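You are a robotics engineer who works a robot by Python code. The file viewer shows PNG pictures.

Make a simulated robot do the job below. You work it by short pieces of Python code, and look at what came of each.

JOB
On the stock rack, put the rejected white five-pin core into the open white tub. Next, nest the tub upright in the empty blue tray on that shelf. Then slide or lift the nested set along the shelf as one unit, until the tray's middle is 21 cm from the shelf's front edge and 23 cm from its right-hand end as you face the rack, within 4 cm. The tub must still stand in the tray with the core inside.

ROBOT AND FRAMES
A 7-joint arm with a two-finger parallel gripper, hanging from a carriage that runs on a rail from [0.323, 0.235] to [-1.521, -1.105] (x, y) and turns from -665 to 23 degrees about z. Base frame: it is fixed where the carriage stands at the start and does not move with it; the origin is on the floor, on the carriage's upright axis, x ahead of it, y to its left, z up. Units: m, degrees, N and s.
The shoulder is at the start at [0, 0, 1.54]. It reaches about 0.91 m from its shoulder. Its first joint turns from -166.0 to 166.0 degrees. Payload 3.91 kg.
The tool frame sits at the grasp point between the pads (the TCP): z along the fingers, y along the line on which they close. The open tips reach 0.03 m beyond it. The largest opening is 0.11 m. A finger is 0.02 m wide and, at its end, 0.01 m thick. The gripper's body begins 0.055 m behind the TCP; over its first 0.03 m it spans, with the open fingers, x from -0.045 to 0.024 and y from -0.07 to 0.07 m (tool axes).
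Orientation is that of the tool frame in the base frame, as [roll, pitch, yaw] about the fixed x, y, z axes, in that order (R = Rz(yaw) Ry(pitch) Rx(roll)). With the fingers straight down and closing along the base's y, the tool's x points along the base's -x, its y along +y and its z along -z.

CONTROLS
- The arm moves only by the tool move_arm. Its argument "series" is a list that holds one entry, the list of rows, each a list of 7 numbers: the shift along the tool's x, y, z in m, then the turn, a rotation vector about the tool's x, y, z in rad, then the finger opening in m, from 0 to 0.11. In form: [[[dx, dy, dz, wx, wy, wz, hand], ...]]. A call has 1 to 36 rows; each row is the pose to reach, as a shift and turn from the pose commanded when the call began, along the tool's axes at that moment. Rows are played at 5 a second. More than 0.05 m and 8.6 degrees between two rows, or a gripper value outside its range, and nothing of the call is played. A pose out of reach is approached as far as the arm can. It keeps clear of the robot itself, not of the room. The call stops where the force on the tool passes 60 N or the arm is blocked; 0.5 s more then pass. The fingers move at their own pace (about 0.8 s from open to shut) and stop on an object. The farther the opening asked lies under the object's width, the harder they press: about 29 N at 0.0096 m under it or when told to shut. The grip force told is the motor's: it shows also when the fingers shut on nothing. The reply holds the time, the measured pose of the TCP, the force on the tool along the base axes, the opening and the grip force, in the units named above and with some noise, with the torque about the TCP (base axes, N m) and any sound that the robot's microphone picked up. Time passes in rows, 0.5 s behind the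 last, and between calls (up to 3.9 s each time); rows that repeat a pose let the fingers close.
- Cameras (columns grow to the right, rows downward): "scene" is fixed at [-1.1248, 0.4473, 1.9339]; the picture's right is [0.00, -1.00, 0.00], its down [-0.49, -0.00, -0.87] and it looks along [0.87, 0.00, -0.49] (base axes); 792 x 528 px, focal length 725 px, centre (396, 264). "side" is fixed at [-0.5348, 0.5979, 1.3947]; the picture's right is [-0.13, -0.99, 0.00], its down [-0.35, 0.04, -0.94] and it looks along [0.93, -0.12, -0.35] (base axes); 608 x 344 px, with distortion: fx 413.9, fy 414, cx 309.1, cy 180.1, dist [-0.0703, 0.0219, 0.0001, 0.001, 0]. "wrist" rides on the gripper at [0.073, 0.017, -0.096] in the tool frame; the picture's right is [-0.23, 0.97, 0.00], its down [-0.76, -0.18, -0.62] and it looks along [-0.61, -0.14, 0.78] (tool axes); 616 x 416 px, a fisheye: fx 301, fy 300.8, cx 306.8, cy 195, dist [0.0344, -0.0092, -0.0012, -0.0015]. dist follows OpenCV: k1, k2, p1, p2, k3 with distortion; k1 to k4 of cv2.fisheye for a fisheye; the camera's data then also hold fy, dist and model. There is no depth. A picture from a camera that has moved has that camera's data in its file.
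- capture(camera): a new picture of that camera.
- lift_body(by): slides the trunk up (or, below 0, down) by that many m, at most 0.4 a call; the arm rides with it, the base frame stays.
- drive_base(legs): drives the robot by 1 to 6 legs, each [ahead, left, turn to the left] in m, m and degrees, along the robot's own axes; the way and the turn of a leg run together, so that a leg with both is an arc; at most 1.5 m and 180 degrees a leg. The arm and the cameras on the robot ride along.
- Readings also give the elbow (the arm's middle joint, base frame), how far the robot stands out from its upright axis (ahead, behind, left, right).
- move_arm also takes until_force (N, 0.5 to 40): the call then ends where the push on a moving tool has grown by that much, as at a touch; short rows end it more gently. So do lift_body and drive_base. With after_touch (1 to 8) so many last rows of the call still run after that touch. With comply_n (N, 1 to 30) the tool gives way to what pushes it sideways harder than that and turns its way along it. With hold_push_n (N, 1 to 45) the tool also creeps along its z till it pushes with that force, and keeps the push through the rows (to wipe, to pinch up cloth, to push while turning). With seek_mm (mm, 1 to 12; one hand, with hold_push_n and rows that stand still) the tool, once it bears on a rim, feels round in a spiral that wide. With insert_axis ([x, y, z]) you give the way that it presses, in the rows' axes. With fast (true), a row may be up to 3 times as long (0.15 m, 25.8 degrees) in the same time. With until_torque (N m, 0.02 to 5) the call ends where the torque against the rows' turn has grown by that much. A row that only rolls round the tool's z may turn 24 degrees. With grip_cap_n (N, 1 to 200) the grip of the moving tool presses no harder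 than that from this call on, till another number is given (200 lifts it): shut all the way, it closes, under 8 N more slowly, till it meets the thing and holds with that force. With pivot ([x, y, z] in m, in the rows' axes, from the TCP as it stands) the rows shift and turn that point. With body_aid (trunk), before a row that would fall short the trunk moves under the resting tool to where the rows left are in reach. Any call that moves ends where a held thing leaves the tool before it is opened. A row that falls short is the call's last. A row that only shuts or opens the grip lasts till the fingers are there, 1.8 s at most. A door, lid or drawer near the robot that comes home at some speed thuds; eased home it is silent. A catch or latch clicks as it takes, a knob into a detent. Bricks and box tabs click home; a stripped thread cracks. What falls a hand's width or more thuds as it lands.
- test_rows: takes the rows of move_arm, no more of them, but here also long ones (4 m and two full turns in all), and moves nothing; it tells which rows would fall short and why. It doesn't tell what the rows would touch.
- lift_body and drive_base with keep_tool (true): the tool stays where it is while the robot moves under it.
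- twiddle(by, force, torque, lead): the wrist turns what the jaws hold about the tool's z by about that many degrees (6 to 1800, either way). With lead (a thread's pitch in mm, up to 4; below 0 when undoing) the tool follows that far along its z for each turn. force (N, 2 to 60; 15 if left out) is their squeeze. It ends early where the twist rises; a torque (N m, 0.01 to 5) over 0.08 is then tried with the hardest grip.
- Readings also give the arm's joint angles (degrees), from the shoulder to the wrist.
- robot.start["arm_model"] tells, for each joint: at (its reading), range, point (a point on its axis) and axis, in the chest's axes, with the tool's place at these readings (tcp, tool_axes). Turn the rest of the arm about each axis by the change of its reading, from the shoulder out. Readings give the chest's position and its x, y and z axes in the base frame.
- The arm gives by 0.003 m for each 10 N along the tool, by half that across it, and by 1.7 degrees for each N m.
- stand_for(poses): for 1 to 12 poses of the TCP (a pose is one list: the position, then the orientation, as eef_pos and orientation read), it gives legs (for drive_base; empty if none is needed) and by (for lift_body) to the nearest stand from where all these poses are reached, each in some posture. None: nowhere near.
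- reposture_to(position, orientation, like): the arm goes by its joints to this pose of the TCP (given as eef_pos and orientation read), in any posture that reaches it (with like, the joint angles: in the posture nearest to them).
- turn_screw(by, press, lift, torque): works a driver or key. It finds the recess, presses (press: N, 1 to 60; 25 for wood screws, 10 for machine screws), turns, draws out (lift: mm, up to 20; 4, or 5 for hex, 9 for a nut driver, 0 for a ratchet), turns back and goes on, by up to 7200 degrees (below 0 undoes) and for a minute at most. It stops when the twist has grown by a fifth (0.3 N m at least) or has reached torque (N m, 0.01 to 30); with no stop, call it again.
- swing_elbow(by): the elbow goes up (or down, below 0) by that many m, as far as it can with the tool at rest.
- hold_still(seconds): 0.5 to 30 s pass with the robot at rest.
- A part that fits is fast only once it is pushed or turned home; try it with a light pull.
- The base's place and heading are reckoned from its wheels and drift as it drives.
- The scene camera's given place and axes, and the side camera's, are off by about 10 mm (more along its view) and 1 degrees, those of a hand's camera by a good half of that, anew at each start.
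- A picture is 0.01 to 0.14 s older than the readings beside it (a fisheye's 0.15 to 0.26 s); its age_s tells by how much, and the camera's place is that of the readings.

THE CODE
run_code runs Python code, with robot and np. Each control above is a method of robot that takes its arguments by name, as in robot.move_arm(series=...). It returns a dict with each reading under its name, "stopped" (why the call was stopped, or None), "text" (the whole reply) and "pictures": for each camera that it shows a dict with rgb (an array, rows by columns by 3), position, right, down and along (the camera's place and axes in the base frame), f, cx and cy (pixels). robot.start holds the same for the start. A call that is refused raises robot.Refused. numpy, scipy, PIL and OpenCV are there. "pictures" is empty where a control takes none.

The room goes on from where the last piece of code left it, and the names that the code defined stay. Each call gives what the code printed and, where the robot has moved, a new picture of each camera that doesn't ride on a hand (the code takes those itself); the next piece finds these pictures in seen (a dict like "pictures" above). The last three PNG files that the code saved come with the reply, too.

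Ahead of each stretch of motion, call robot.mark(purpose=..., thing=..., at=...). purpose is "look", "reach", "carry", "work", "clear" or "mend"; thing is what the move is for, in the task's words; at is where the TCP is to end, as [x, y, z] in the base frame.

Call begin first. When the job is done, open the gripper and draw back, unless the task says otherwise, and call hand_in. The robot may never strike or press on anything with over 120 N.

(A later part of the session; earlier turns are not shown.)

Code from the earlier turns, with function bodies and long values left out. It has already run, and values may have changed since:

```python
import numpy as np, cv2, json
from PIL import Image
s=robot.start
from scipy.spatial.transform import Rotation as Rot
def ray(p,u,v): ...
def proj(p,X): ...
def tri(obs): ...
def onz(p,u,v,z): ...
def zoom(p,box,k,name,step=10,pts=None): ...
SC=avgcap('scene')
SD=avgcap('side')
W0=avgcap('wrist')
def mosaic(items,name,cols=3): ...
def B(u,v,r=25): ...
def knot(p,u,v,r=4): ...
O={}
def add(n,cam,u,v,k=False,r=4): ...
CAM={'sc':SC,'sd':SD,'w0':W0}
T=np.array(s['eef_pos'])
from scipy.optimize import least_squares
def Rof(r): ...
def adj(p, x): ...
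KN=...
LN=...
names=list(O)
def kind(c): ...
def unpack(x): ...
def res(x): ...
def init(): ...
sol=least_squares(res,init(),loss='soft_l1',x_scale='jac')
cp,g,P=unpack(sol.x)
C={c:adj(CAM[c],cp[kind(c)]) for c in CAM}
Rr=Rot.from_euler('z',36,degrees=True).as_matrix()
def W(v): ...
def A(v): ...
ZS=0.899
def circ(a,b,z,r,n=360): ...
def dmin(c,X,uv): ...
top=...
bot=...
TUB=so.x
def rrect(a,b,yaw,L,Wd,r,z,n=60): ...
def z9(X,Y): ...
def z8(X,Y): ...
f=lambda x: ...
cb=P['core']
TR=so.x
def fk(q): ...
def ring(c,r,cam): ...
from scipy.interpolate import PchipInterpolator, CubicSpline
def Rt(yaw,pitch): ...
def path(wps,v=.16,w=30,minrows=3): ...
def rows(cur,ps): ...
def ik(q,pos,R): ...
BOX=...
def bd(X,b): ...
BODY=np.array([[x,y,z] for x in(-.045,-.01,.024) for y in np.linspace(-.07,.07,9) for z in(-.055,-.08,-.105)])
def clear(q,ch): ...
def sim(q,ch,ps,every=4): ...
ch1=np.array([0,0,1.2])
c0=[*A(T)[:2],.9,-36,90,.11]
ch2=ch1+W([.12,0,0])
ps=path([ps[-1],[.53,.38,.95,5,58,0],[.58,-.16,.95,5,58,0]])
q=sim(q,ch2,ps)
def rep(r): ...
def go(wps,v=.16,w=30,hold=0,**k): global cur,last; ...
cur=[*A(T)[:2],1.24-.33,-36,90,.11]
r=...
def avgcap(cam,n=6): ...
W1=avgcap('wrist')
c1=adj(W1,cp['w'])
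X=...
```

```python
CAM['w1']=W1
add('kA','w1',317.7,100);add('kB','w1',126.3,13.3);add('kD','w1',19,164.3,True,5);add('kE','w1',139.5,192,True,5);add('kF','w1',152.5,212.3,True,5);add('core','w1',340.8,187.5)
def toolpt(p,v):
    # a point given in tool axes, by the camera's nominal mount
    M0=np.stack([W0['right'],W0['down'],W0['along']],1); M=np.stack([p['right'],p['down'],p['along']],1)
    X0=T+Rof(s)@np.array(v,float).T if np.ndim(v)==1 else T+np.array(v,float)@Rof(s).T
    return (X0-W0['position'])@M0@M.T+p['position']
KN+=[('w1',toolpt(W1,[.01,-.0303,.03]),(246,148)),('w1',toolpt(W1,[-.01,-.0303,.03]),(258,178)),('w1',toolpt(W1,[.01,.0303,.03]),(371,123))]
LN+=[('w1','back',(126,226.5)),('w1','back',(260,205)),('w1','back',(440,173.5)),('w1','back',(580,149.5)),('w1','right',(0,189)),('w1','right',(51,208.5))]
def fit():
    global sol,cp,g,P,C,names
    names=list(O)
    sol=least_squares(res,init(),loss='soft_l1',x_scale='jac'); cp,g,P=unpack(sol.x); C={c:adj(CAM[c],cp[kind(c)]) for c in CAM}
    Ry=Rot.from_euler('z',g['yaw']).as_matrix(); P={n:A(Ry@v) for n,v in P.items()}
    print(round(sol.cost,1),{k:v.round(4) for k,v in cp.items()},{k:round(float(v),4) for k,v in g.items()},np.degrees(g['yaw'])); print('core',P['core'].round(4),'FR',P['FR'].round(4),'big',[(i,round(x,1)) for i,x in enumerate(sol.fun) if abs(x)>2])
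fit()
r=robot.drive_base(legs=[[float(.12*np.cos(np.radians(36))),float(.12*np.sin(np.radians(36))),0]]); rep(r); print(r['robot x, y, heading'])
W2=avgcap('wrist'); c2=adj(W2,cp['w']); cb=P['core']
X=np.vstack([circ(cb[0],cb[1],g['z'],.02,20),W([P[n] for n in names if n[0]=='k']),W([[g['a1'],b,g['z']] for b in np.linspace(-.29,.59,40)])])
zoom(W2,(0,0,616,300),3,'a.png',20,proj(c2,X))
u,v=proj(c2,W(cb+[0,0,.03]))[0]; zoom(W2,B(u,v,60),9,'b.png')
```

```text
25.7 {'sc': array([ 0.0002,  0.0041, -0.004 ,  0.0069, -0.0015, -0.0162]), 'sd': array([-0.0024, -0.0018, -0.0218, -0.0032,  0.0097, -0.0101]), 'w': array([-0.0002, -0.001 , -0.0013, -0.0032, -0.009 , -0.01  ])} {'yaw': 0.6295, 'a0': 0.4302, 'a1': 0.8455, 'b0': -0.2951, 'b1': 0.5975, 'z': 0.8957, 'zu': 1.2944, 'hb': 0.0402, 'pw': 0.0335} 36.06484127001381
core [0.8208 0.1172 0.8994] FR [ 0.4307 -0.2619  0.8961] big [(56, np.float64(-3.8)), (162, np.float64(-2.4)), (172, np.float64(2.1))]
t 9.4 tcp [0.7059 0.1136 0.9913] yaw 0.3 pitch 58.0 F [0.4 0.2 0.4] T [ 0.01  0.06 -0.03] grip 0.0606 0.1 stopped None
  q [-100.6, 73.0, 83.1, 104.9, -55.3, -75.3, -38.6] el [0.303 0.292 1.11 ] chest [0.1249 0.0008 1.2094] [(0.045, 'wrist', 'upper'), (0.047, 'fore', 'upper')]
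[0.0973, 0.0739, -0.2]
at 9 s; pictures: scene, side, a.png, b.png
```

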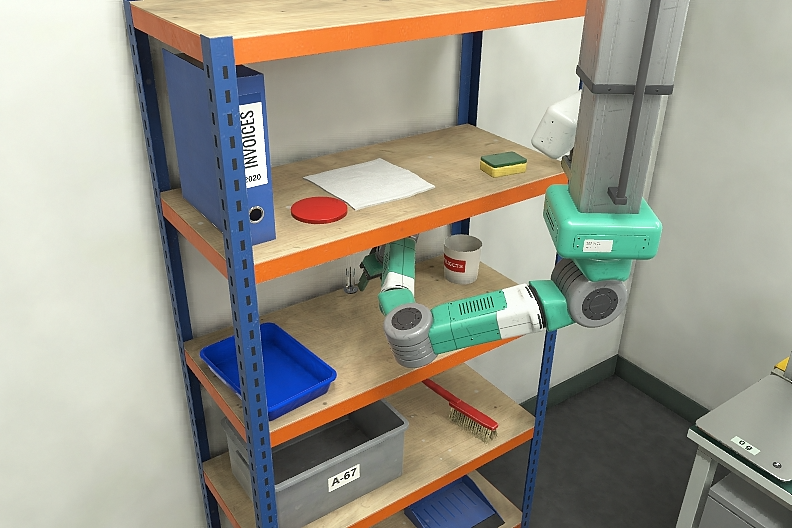

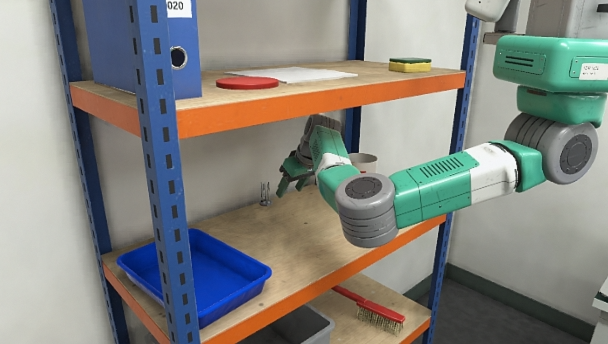

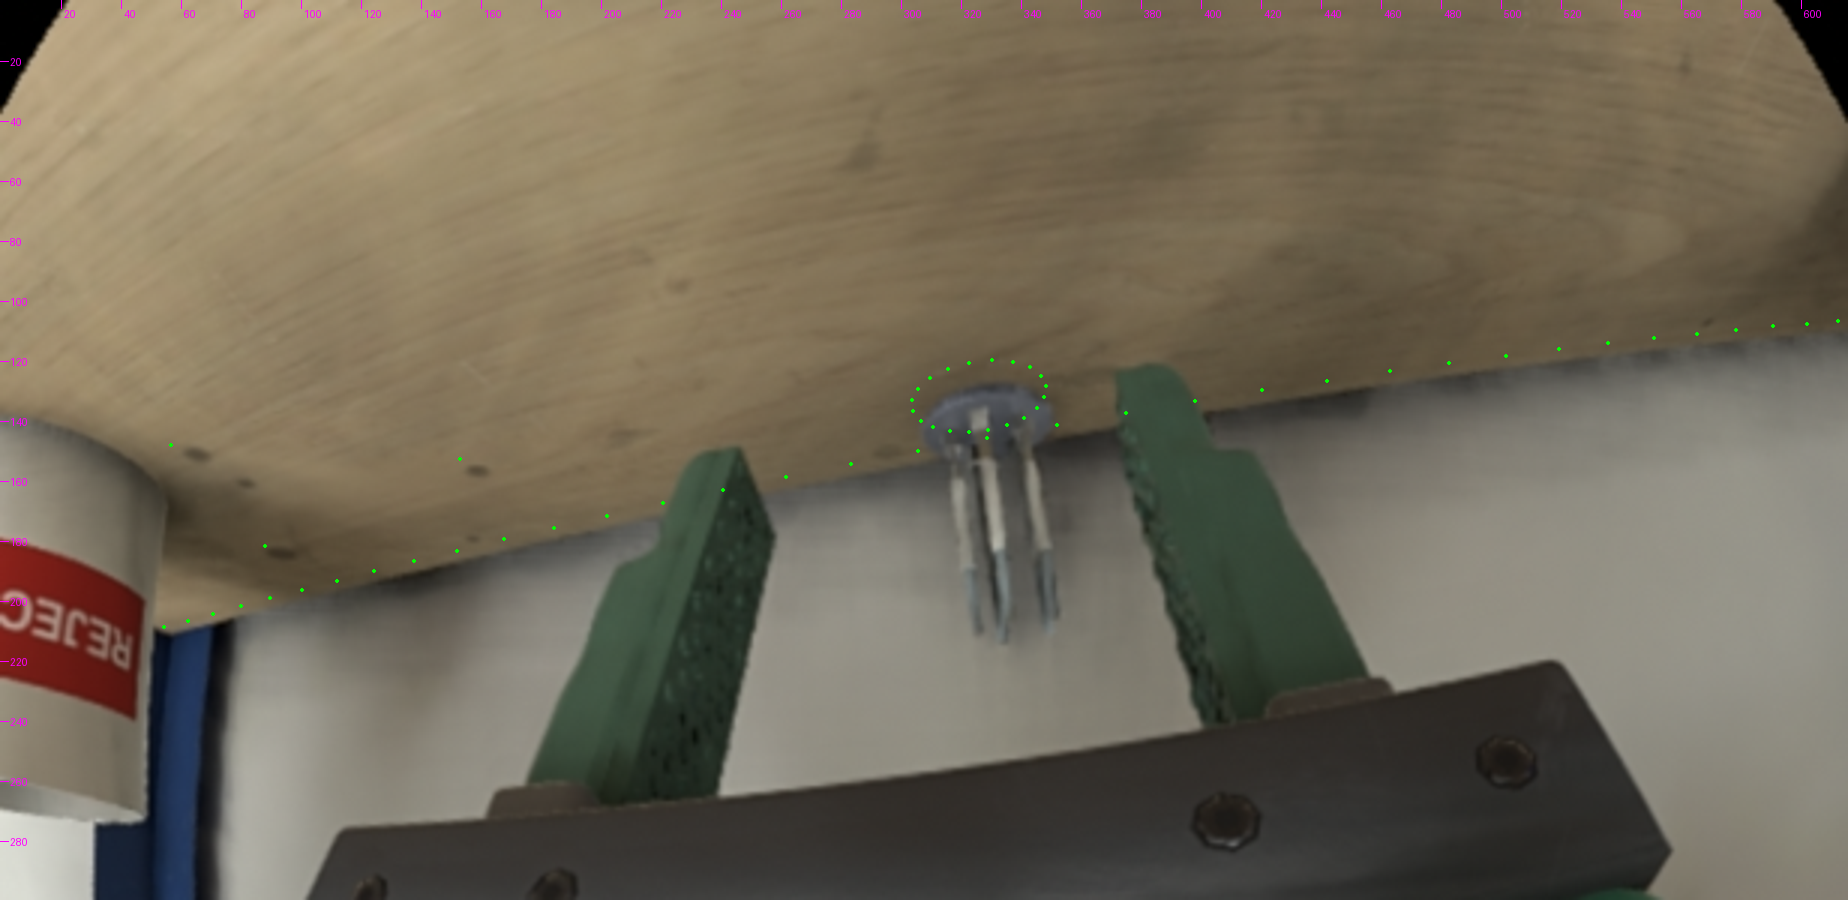

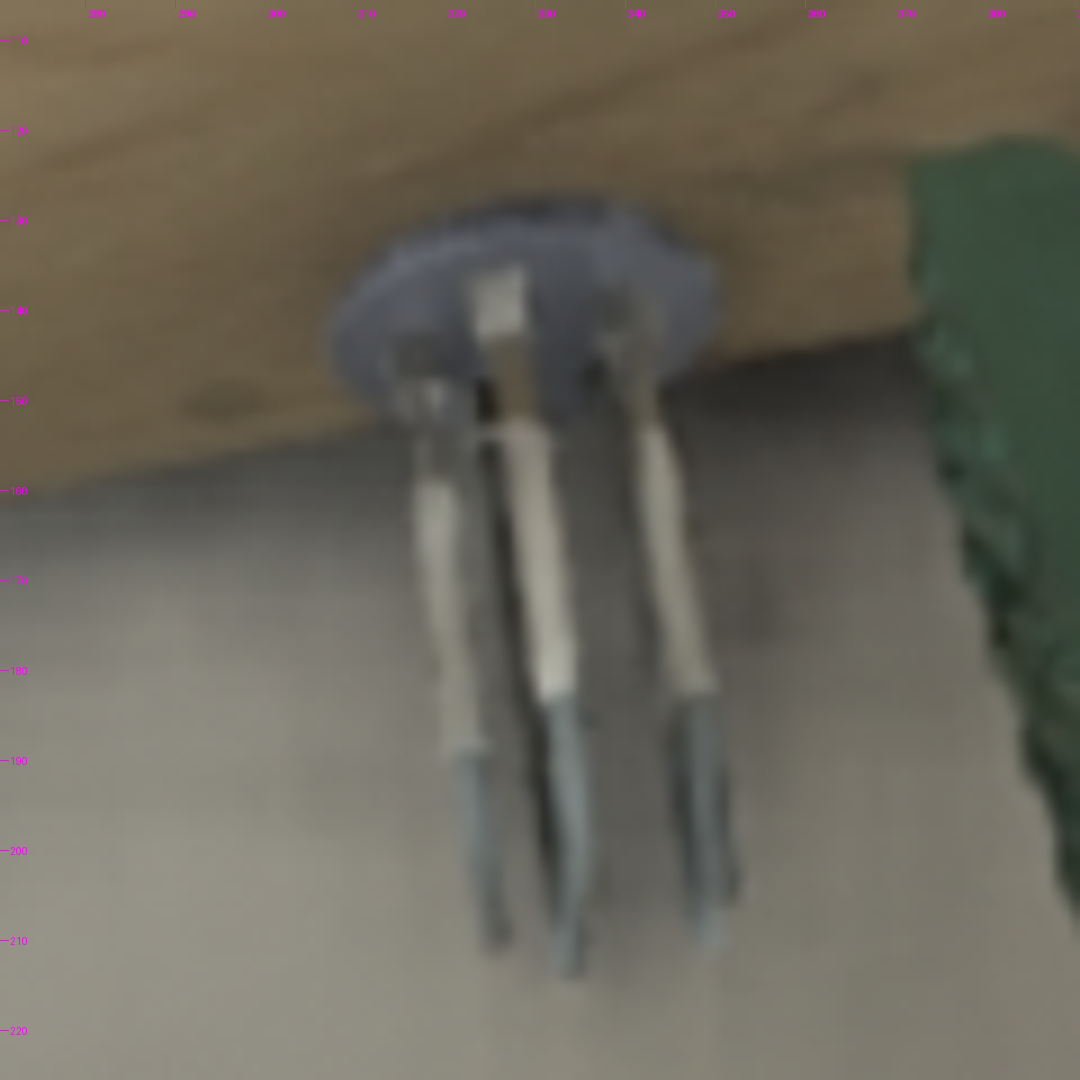

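```python
R0=Rof(s); M0=np.stack([W0['right'],W0['down'],W0['along']],1); MC=R0.T@M0
print(R0.T@(W0['position']-T), Rof(r).T@(W2['position']-r['eef_pos']), Rof(last).T@(W1['position']-last['eef_pos']))
print(A(W1['position']),A(W2['position']),A(W([.58,.113,.99])+Rt(0,58)@[.073,.017,-.096]))
print(Rot.from_matrix(np.stack([W1['right'],W1['down'],W1['along']],1)@(Rt(0,58)@MC).T).as_rotvec(),Rot.from_matrix(np.stack([W2['right'],W2['down'],W2['along']],1)@(Rt(0,58)@MC).T).as_rotvec())
SD2=avgcap('side'); SC2=avgcap('scene')
def fpts(c,gw): return W(c[:3])+np.array([[x,sy*(gw/2+t),.03] for x in(-.01,.01) for sy in(-1,1) for t in(0,.01)])@Rt(c[3],c[4]).T
mosaic([(SD2,(250,145,330,215),10,proj(C['sd'],fpts([.70,.113,.99,0,58],.0606))),(SC2,(335,235,415,305),10,proj(C['sc'],fpts([.70,.113,.99,0,58],.0606)))],'a.png',2)
im=W2['rgb'][115:230,295:365].astype(float); im=np.clip((im-im.min())/(im.max()-im.min()),0,1)**.8*255
Image.fromarray(im.astype(np.uint8)).resize((630,1035),Image.LANCZOS).rotate(180).save('b.png')
```

```text
[ 0.0725  0.0165 -0.0975] [ 0.073297    0.01764232 -0.09706466] [ 0.07227155  0.01786204 -0.09775163]
[0.46672589 0.12962077 1.0334    ] [0.59220448 0.13066591 1.0348    ] [0.46722024 0.13       1.03272851]
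[0.00047504 0.00123739 0.00139321] [ 0.00163539 -0.00161745  0.00016354]
at 9 s; pictures: a.png, b.png
```

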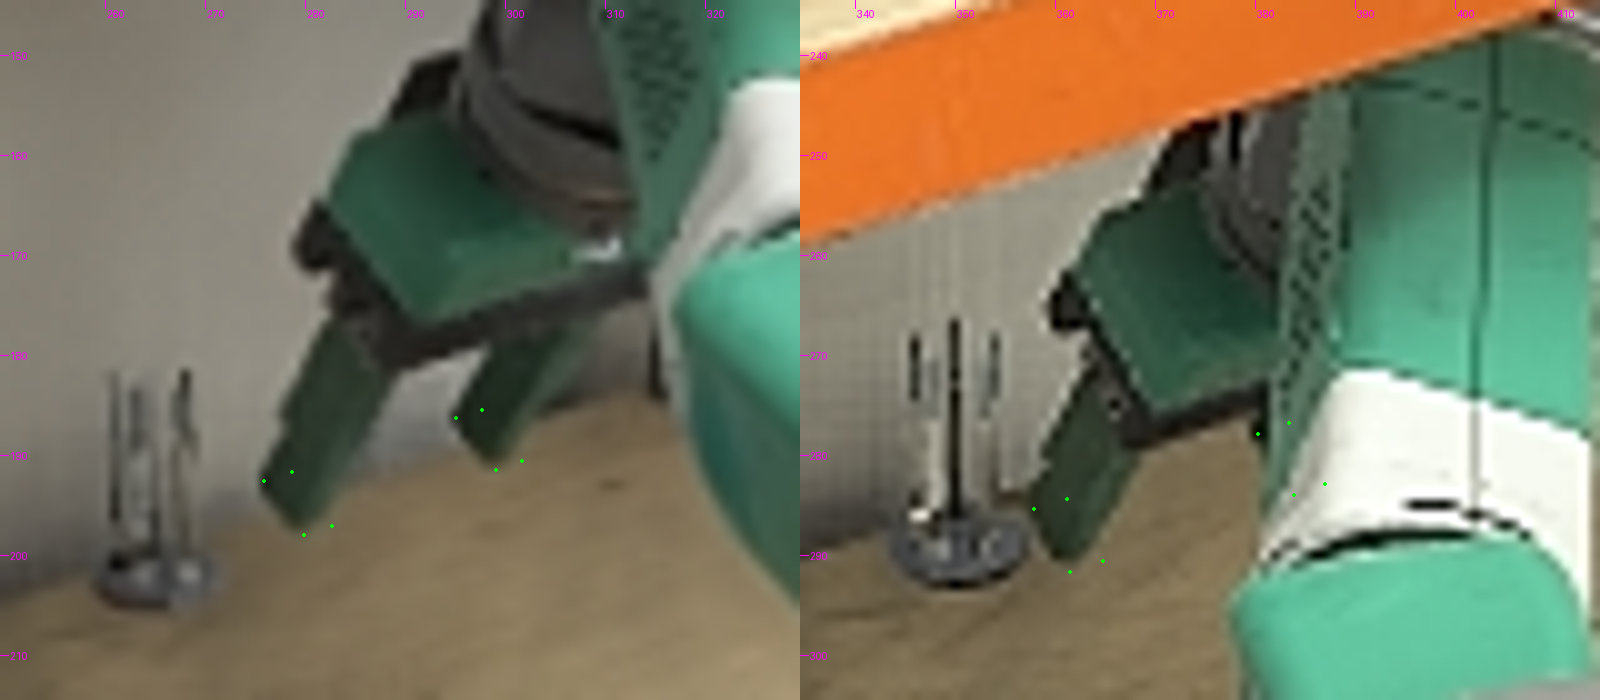

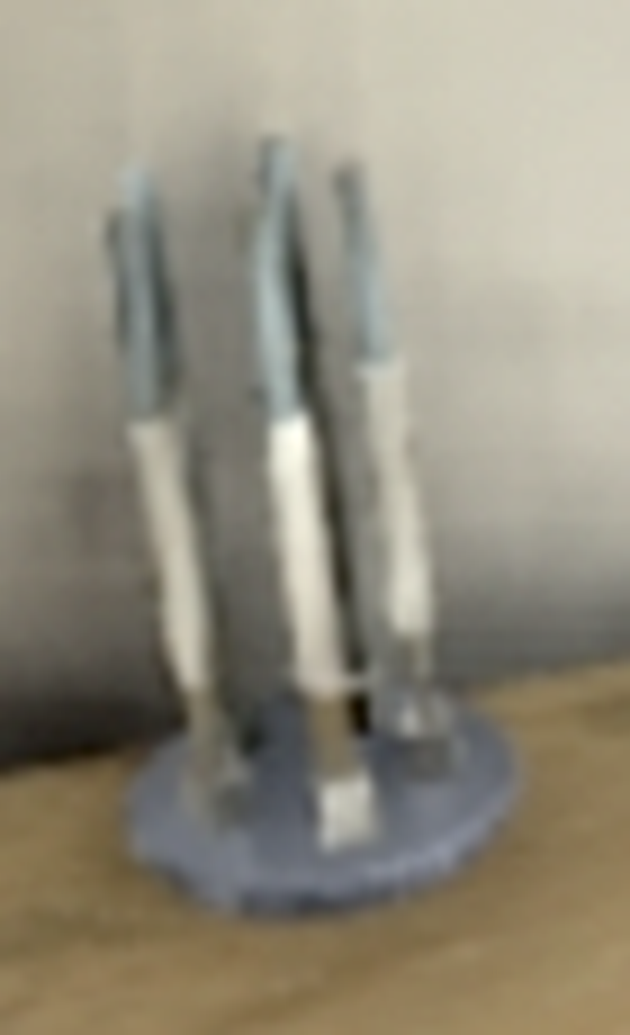

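```python
CO=np.array([.0727,.0172,-.0968])
def nominal(p,c):
    q=dict(p); R=Rt(c[3],c[4]); q['position']=W(c[:3])+R@CO; q['right'],q['down'],q['along']=(R@MC).T; return q
CAM['w0']=nominal(W0,[*A(T),-36,90]); CAM['w1']=nominal(W1,[.58,.1127,.99,0,58])
add('kE','w2',65.5,150.7);add('kF','w2',93.5,183.5);add('kG','w2',158.3,156.3);add('core','w2',328.3,140.5)
add('kJ','w2',81.3,160.5);add('kJ','w1',150.5,197.8);add('kJ','w0',521.5,158.5)
add('kK','w2',286,51);add('kK','w1',318.7,143.5)
add('kL','w2',225.5,94.5);add('kL','w1',274,163.8)
add('kM','w2',568.5,106.7);add('kM','w1',526.5,154);add('kM','sc',261.7,319)
add('kBR','w2',57,210.5)
KN0=[k for k in KN if k[0] in('sc','sd')]; 
LN+=[('w2','back',(80,205.5)),('w2','back',(270,161.3)),('w2','back',(420,135.5)),('w2','back',(600,112)),('w2','right',(57,210.5))]
del O['kBR']
def tp(c,v): return W(c[:3])+Rt(c[3],c[4])@np.array(v)
for d in(.116,.119,.122,.125):
    c0=[*A(T),-36,90]; c1=[.58,.1127,.99,0,58]; c2=[.58+d,.1127,.99,0,58]
    CAM['w2']=nominal(W2,c2)
    KN=KN0+[('w0',tp(c0,[.01,-.055,.03]),(201.5,159)),('w0',tp(c0,[.01,.055,.03]),(421.5,115.5)),('w0',tp(c0,[-.01,.055,.03]),(422.5,151)),('w0',tp(c0,[-.01,-.055,.03]),(216,188)),
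      ('w1',tp(c1,[.01,-.0303,.03]),(246,148)),('w1',tp(c1,[-.01,-.0303,.03]),(258,178)),('w1',tp(c1,[.01,.0303,.03]),(371,123)),
      ('sd',tp(c2,[0,.039,.03]),(277.5,195.3)),('sd',tp(c2,[0,-.0303,.03]),(296.8,188.8)),('sc',tp(c2,[0,.039,.03]),(359,288.3))]
    print(d); fit()
```

```text
0.116
38.6 {'sc': array([ 0.001 ,  0.0026,  0.0059,  0.0059, -0.0005, -0.0168]), 'sd': array([-0.0002, -0.0029, -0.0164, -0.0041,  0.0105, -0.0108]), 'w': array([-0.0005,  0.0005, -0.0033,  0.001 , -0.0116, -0.0109])} {'yaw': 0.6293, 'a0': 0.4283, 'a1': 0.8404, 'b0': -0.2936, 'b1': 0.5935, 'z': 0.8974, 'zu': 1.2935, 'hb': 0.0399, 'pw': 0.0334} 36.054979349171866
core [0.8157 0.1161 0.9006] FR [ 0.4286 -0.2607  0.8979] big [(56, np.float64(-5.0)), (196, np.float64(-2.4))]
0.119
36.8 {'sc': array([ 0.0017,  0.0038,  0.0002,  0.007 , -0.0017, -0.0157]), 'sd': array([-0.0011, -0.0023, -0.0192, -0.0031,  0.0096, -0.0099]), 'w': array([-0.0007, -0.0002, -0.0027, -0.0028, -0.0098, -0.0098])} {'yaw': 0.6289, 'a0': 0.4297, 'a1': 0.8449, 'b0': -0.2946, 'b1': 0.5956, 'z': 0.8967, 'zu': 1.2943, 'hb': 0.0401, 'pw': 0.0337} 36.03227464840302
core [0.8193 0.1163 0.9003] FR [ 0.4301 -0.2614  0.8972] big [(55, np.float64(2.8)), (56, np.float64(-4.8)), (57, np.float64(-3.0)), (196, np.float64(-2.6))]
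0.122
44.9 {'sc': array([ 0.0027,  0.0051, -0.0052,  0.0082, -0.003 , -0.0146]), 'sd': array([-0.0017, -0.0016, -0.0217, -0.002 ,  0.0087, -0.0089]), 'w': array([-0.001 , -0.0009, -0.0021, -0.0068, -0.008 , -0.0089])} {'yaw': 0.6286, 'a0': 0.4311, 'a1': 0.8494, 'b0': -0.2957, 'b1': 0.5975, 'z': 0.8961, 'zu': 1.2949, 'hb': 0.0403, 'pw': 0.034} 36.01763279599835
core [0.8228 0.1164 0.9003] FR [ 0.4316 -0.2622  0.8965] big [(55, np.float64(3.6)), (56, np.float64(-4.6)), (57, np.float64(-4.3)), (65, np.float64(-2.2)), (139, np.float64(2.1)), (196, np.float64(-2.8))]
0.125
60.1 {'sc': array([ 0.0035,  0.0065, -0.0099,  0.0094, -0.0041, -0.0134]), 'sd': array([-0.0023, -0.001 , -0.0238, -0.001 ,  0.0079, -0.0079]), 'w': array([-0.0013, -0.0015, -0.0016, -0.0103, -0.0062, -0.0081])} {'yaw': 0.6285, 'a0': 0.4323, 'a1': 0.8535, 'b0': -0.2966, 'b1': 0.599, 'z': 0.8956, 'zu': 1.2956, 'hb': 0.0405, 'pw': 0.0343} 36.00792038909215
core [0.8259 0.1165 0.9004] FR [ 0.433  -0.2629  0.896 ] big [(55, np.float64(4.2)), (56, np.float64(-4.2)), (57, np.float64(-5.7)), (65, np.float64(-3.4)), (139, np.float64(3.5)), (149, np.float64(2.4)), (153, np.float64(-2.5)), (196, np.float64(-3.0))]
at 9 s; pictures: none, as the robot has not moved
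```

```python
O['kF'].pop('sc');O['kF'].pop('sd')
d=.119; c2=[.58+d,.1127,.99,0,58]; CAM['w2']=nominal(W2,c2)
KN=KN[:-3]+[('sd',tp(c2,[0,.039,.03]),(277.5,195.3)),('sd',tp(c2,[0,-.0303,.03]),(296.8,188.8)),('sc',tp(c2,[0,.039,.03]),(359,288.3))]
fit(); ZS=g['z']; cb=P['core']
top+=[('w1',(42.5,276.5)),('w1',(80,283.5)),('w1',(105,285)),('w2',(48.5,271)),('w2',(30,273.3))]
bot+=[('w1',(78,182)),('w1',(100,185)),('w1',(118,192)),('w1',(60,186)),('w2',(10,138)),('w2',(35,148)),('w2',(51,160))]
f=lambda x:[dmin(C[c],circ(x[0],x[1],x[2],x[3],3000),uv) for c,uv in top]+[dmin(C[c],circ(x[0],x[1],ZS,x[4],3000),uv) for c,uv in bot]
so=least_squares(f,TUB,diff_step=1e-3); print('tub',so.x.round(4),np.round(so.fun,1)); TUB=so.x
def pins(c,h,r=.0115,a0=-97):
    return np.vstack([W([[c[0]+r*np.cos(t),c[1]+r*np.sin(t),ZS+z] for z in(.004,h)]) for t in np.radians(a0+72*np.arange(5))]+[circ(c[0],c[1],ZS+.0035,.019,24)])
X=pins(cb,.069)
mosaic([(W2,(285,115,375,225),7,proj(C['w2'],X)),(W1,(310,170,373,247),10,proj(C['w1'],X)),(SC,(328,252,373,307),14,proj(C['sc'],X)),(SD,(243,165,288,220),14,proj(C['sd'],X))],'a.png',2)
```

```text
36.5 {'sc': array([ 0.0013,  0.0039,  0.0004,  0.007 , -0.0015, -0.0156]), 'sd': array([-0.0013, -0.0022, -0.019 , -0.003 ,  0.0098, -0.0098]), 'w': array([-0.0008, -0.0002, -0.0026, -0.0028, -0.0096, -0.0098])} {'yaw': 0.6288, 'a0': 0.4297, 'a1': 0.8448, 'b0': -0.2945, 'b1': 0.5956, 'z': 0.8967, 'zu': 1.2942, 'hb': 0.0401, 'pw': 0.0337} 36.02553628673002
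core [0.8192 0.1163 0.9004] FR [ 0.4301 -0.2614  0.8972] big [(55, np.float64(2.6)), (56, np.float64(-4.8)), (57, np.float64(-3.2)), (192, np.float64(-2.6))]
tub [ 0.7113 -0.1877  1.0035  0.0546  0.0478] [0.4 0.3 0.2 0.2 0.3 0.4 0.4 0.1 0.2 0.3 0.2 0.6 0.6 0.1 0.1 0.2 0.8 0.1 0.  0.2 0.5 0.1 0.  0.  0.4 0.3 0.1 0.3 0.8 0.1 0.8 0.1 0.2]
at 9 s; pictures: a.png
```

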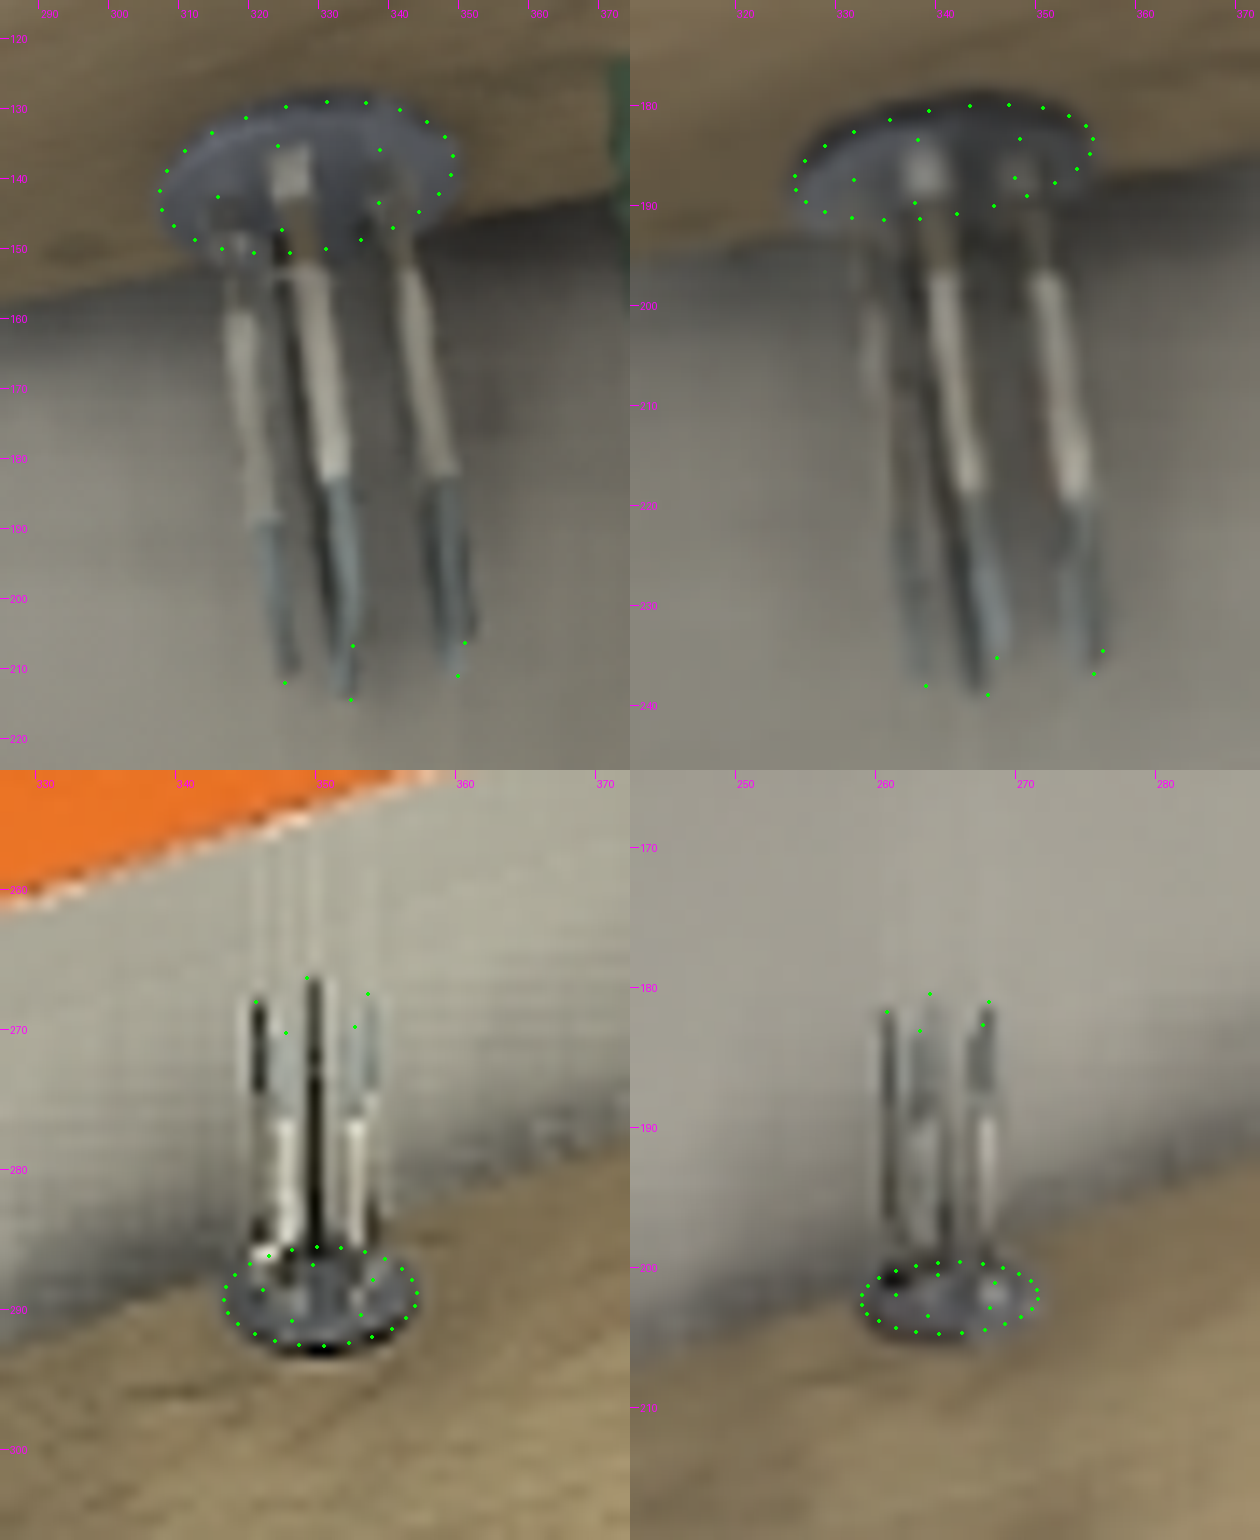

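```python
cur=[.699,.1127,.99,0,58,.06]
GC=[.812,.1163,.970,-6,65,.046]
robot.mark(purpose='reach',thing='white five-pin core',at=W(GC[:3]).tolist())
r=go([[.775,.1185,.979,-5,63,.052],GC],v=.11)
W3=nominal(avgcap('wrist'),cur); c3=adj(W3,cp['w']); SD3=avgcap('side')
cc=np.array([.8197,.1165]); X=np.vstack([pins(cc,.068),fpts(cur,r['grip_width'])])
mosaic([(W3,(190,0,430,240),4,proj(c3,X)),(SD3,(230,140,310,220),12,proj(C['sd'],X))],'a.png',2)
```

```text
t 11.5 tcp [0.816  0.1174 0.9692] yaw -5.8 pitch 65.0 F [0.8 0.1 0. ] T [ 0.01 -0.01 -0.01] grip 0.0464 0.1 stopped None
  q [-80.8, 76.9, 79.2, 68.5, -66.8, -70.9, -16.8] el [0.393 0.219 1.138] chest [0.1223 0.0004 1.2087] [(0.021, 'body', 'wall'), (0.054, 'wrist', 'upper')]
   ["joints allow a turn about the tool's z of: [190.0, -220.0]"]
at 12 s; pictures: scene, side, a.png
```

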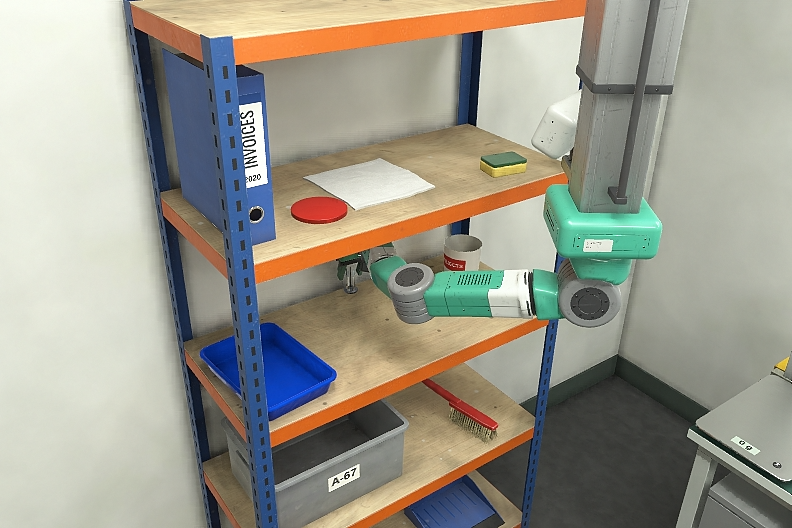

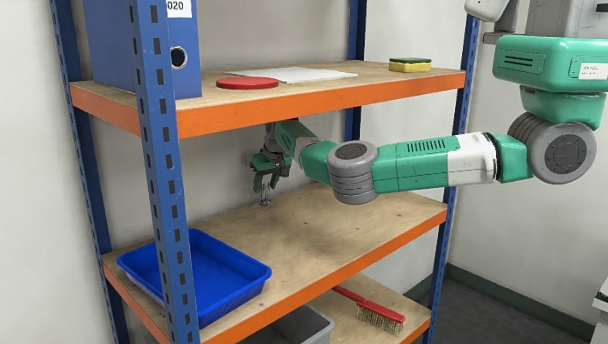

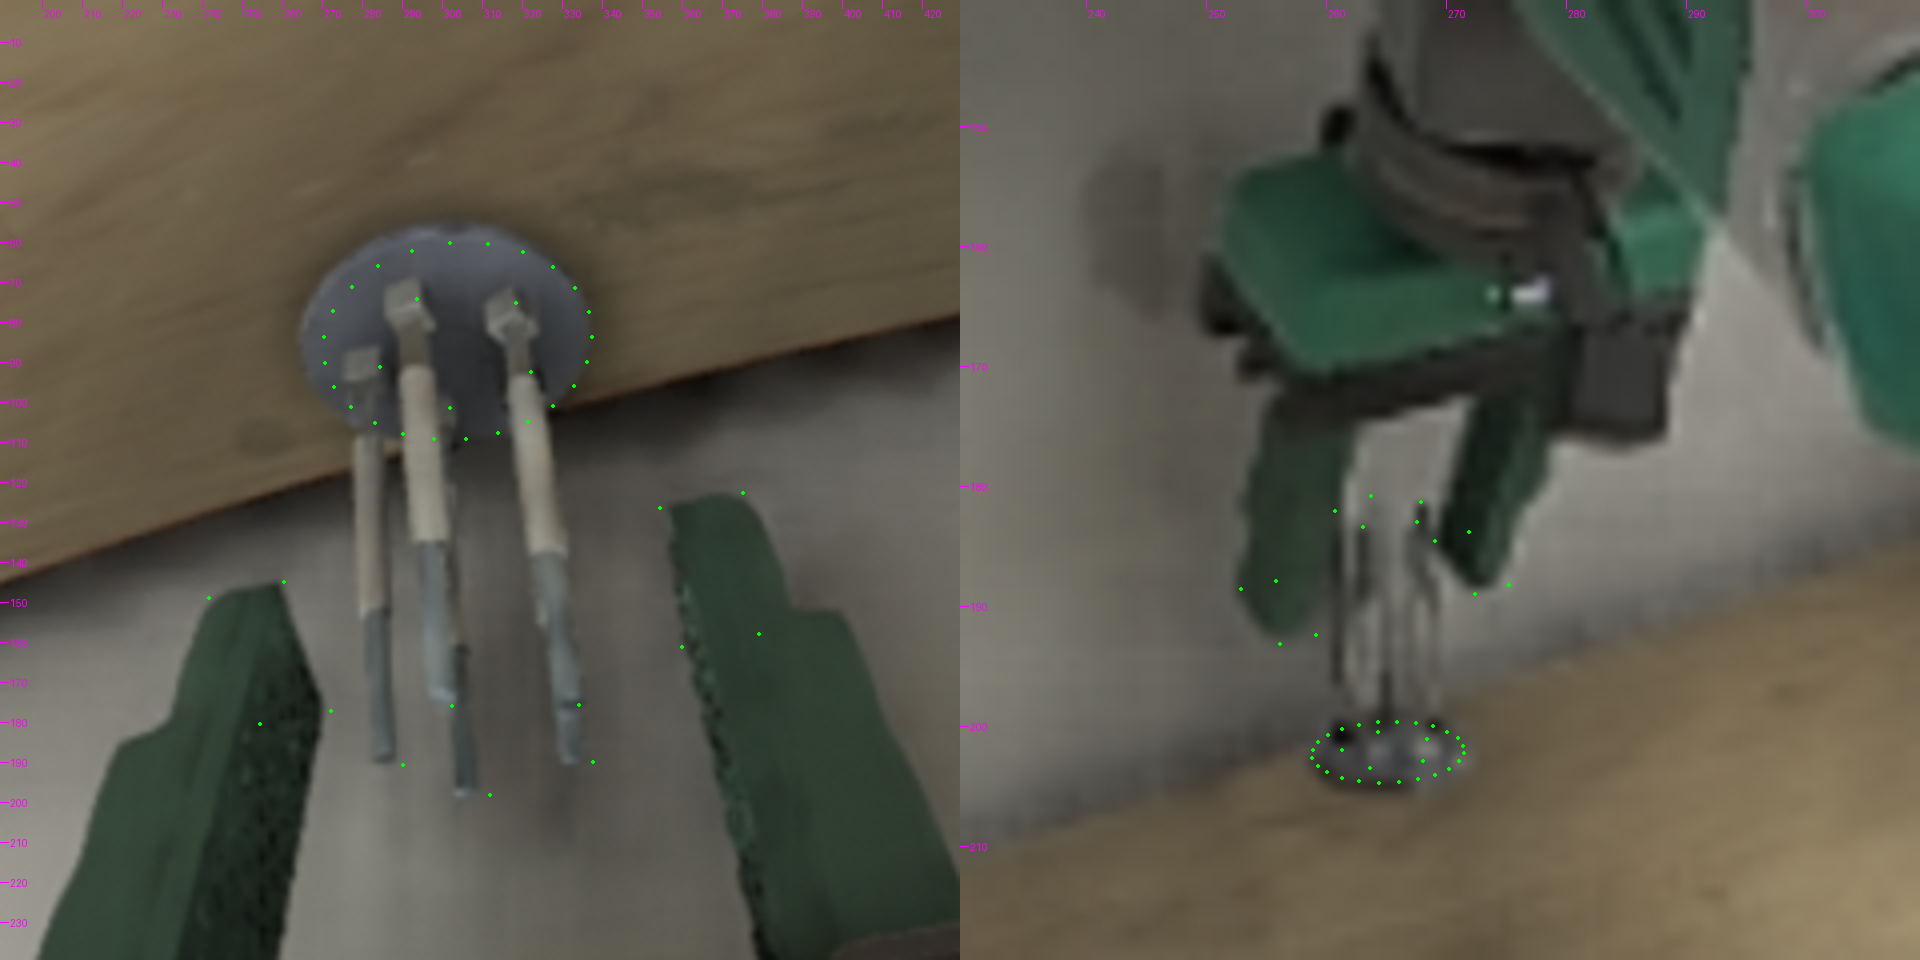

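```python
GC=[.812,.1145,.970,-6,65,0]
ps=np.array([[*GC[:5],.034],[*GC[:5],0],[*GC[:5],0]])
r=robot.move_arm(series=[rows(cur,ps)],grip_cap_n=12); cur=list(GC); rep(r)
cc=np.array([.8197,.1147])
CT=(np.vstack([pins(cc,.068),circ(*cc,ZS,.0205,24)])-W(GC[:3]))@Rt(-6,65)   # core in tool axes
CB=(W([*cc,ZS])-W(GC[:3]))@Rt(-6,65)
def at_bottom(a,b,z,yaw,p): return [*(np.array([a,b,z])-A(Rt(yaw,p)@CB)),yaw,p,0]
ta,tb_=TUB[:2]
carry=[[.795,.105,1.005,-6,58,0],[.745,.02,1.055,-9,39,0],at_bottom(.735,-.095,1.031,-13,29,)if 0 else at_bottom(.735,-.095,1.031,-13,29),at_bottom(ta+.006,tb_-.001,1.031,-15,29)]
def tubclear(X):
    X=A(X); rho=np.hypot(X[:,0]-ta,X[:,1]-tb_); t=np.linspace(0,1,60); wall=np.c_[TUB[4]+(TUB[3]-TUB[4])*t,ZS+(TUB[2]-ZS)*t]
    return np.linalg.norm(np.c_[rho,X[:,2]][:,None]-wall[None],axis=2).min()
def gpts(gw): return np.vstack([BODY,[[x,sy*(gw/2+t*(1 if z>.008 else 1.5)),z] for x in(-.01,0,.01) for sy in(-1,1) for t in(0,.01) for z in np.linspace(-.055,.03,18)],[[.08+x,.019+y,-.105+z] for x in(-.018,.018) for y in(-.018,.018) for z in(-.018,.018)]])
ins=[at_bottom(ta+.006,tb_-.001,.972,-15,45),at_bottom(ta+.003,tb_-.001,.932,-15,60),at_bottom(ta+.002,tb_,.910,-15,65)]
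ps=np.vstack([path([cur]+carry),path([carry[-1]]+ins,v=.09)]); ch2=W([.119,0,1.21])
sim(r['joint angles'],ch2,ps,2)
print([(round(tubclear(W(q[:3])+CT@Rt(*q[3:5]).T),3),round(tubclear(W(q[:3])+gpts(.024)@Rt(*q[3:5]).T),3)) for q in ps.tolist()].__repr__().replace('np.float64',''))
W4=nominal(avgcap('wrist',3),cur); zoom(W4,(190,0,430,240),4,'a.png',pts=proj(adj(W4,cp['w']),W(cur[:3])+CT@Rt(-6,65).T))
```

```text
t 13.4 tcp [0.8156 0.1162 0.9703] yaw -5.9 pitch 64.9 F [-0.4 -1.1 -0.2] T [ 0.02 -0.01  0.02] grip 0.0235 10.3 stopped None
  q [-80.6, 76.9, 79.1, 68.5, -66.6, -71.0, -17.0] el [0.399 0.22  1.134] chest [0.1224 0.0003 1.2087] [(0.021, 'body', 'wall'), (0.054, 'wrist', 'upper')]
   ['mean force: [0.32, -0.49, 0.24]', "joints allow a turn about the tool's z of: [190.0, -220.0]"]
0 [ 0.808  0.113  0.98  -6.    63.206  0.   ] [-82.  77.  79.  72. -66. -71. -18.] el [0.39 0.23 1.14] wr [0.72 0.12 1.16] [(0.03, 'body', 'wall'), (0.046, 'wrist', 'upper')]
2 [ 0.786  0.095  1.017 -6.194 54.114  0.   ] [-89.  76.  79.  87. -60. -68. -27.] el [0.36 0.26 1.13] wr [0.67 0.11 1.18] [(0.025, 'wrist', 'upper'), (0.027, 'fore', 'upper')]
4 [ 0.758  0.044  1.045 -8.064 42.833  0.   ] [-93.  73.  80. 103. -48. -65. -38.] el [0.34 0.27 1.11] wr [0.61 0.07 1.18] [(0.024, 'wrist', 'upper'), (0.026, 'fore', 'upper')]
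6 [  0.728  -0.007   1.066 -10.074  35.236   0.   ] [-94.  71.  80. 114. -38. -65. -46.] el [0.33 0.27 1.1 ] wr [0.56 0.02 1.18] [(0.024, 'wrist', 'upper'), (0.026, 'fore', 'upper')]
8 [  0.697  -0.059   1.083 -12.163  29.816   0.   ] [-92.  69.  81. 122. -30. -68. -52.] el [0.34 0.25 1.09] wr [ 0.52 -0.02  1.19] [(0.024, 'wrist', 'upper'), (0.026, 'fore', 'upper')]
10 [  0.679  -0.115   1.086 -13.781  29.      0.   ] [-85.  68.  82. 124. -26. -73. -56.] el [0.36 0.23 1.08] wr [ 0.5  -0.07  1.19] [(0.024, 'wrist', 'upper'), (0.026, 'fore', 'upper')]
12 [  0.67   -0.166   1.086 -14.824  29.      0.   ] [-78.  68.  81. 124. -23. -77. -60.] el [0.39 0.19 1.08] wr [ 0.5  -0.12  1.19] [(0.024, 'wrist', 'upper'), (0.026, 'fore', 'upper')]
14 [  0.671  -0.177   1.08  -15.     30.725   0.   ] [-76.  69.  81. 122. -24. -78. -60.] el [0.4  0.18 1.09] wr [ 0.5  -0.13  1.18] [(0.024, 'wrist', 'upper'), (0.026, 'fore', 'upper')]
16 [  0.68   -0.18    1.053 -15.     39.513   0.   ] [-73.  70.  81. 116. -32. -80. -58.] el [0.41 0.17 1.09] wr [ 0.53 -0.14  1.18] [(0.025, 'wrist', 'upper'), (0.027, 'fore', 'upper')]
18 [  0.692  -0.183   1.026 -15.     50.686   0.   ] [-69.  71.  79. 108. -43. -82. -54.] el [0.42 0.15 1.1 ] wr [ 0.57 -0.15  1.18] [(0.025, 'wrist', 'upper'), (0.027, 'fore', 'upper')]
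20 [  0.702  -0.186   1.    -15.     61.276   0.   ] [-65.  72.  78.  98. -52. -85. -49.] el [0.44 0.13 1.11] wr [ 0.61 -0.16  1.18] [(0.029, 'wrist', 'upper'), (0.031, 'fore', 'upper')]
22 [  0.706  -0.187   0.983 -15.     65.      0.   ] [-63.  72.  79.  94. -54. -85. -47.] el [0.44 0.12 1.11] wr [ 0.62 -0.16  1.17] [(0.04, 'wrist', 'upper'), (0.042, 'fore', 'upper')]
[((0.25), (0.186)), ((0.242), (0.181)), ((0.225), (0.17)), ((0.199), (0.152)), ((0.168), (0.132)), ((0.138), (0.117)), ((0.109), (0.108)), ((0.08), (0.09)), ((0.054), (0.074)), ((0.031), (0.063)), ((0.017), (0.059)), ((0.02), (0.059)), ((0.033), (0.061)), ((0.042), (0.063)), ((0.038), (0.058)), ((0.033), (0.048)), ((0.029), (0.036)), ((0.028), (0.028)), ((0.027), (0.021)), ((0.027), (0.019)), ((0.026), (0.017)), ((0.026), (0.016)), ((0.026), (0.016))]
at 13 s; pictures: scene, side, a.png
```

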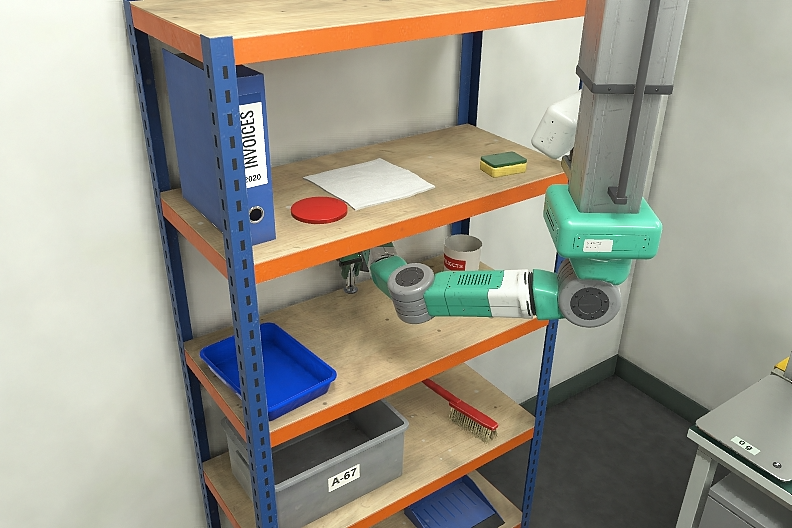

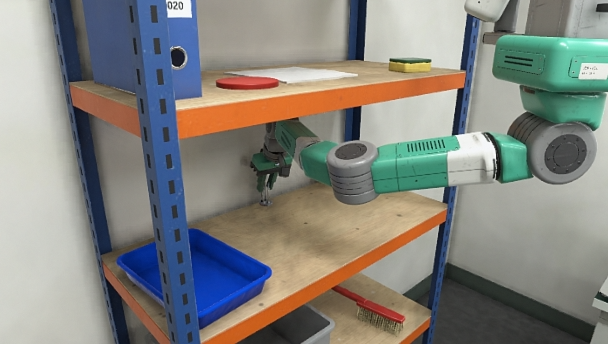

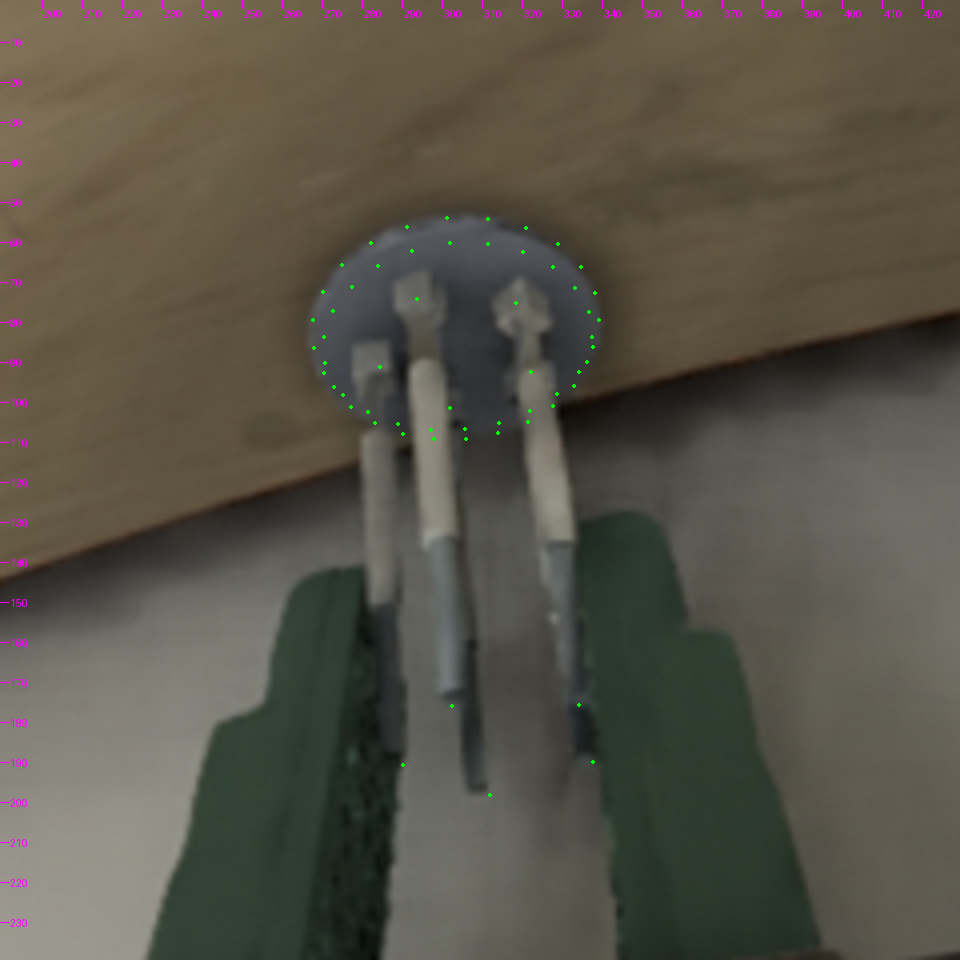

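```python
END=at_bottom(ta+.002,tb_,ZS+.002,-15,65)
robot.mark(purpose='carry',thing='white five-pin core into the open white tub',at=W(END[:3]).tolist())
r=go(carry,v=.15)
W5=nominal(avgcap('wrist',3),cur); SD5=avgcap('side',3); X=np.vstack([W(cur[:3])+CT@Rt(*cur[3:5]).T,circ(*TUB[:4],40)])
mosaic([(W5,(150,0,470,240),3,proj(adj(W5,cp['w']),X)),(SD5,(310,100,430,200),7,proj(C['sd'],X))],'a.png',2)
```

```text
t 16.8 tcp [ 0.672  -0.1779  1.0847] yaw -14.8 pitch 28.9 F [-0.9  0.8  0.2] T [0.01 0.01 0.  ] grip 0.0235 10.3 stopped None
  q [-75.7, 68.1, 80.9, 123.0, -22.2, -78.5, -60.5] el [0.403 0.185 1.082] chest [0.1232 0.0016 1.2088] [(0.024, 'wrist', 'upper'), (0.026, 'fore', 'upper')]
   ["joints allow a turn about the tool's z of: [130.0, -160.0]"]
at 17 s; pictures: scene, side, a.png
```

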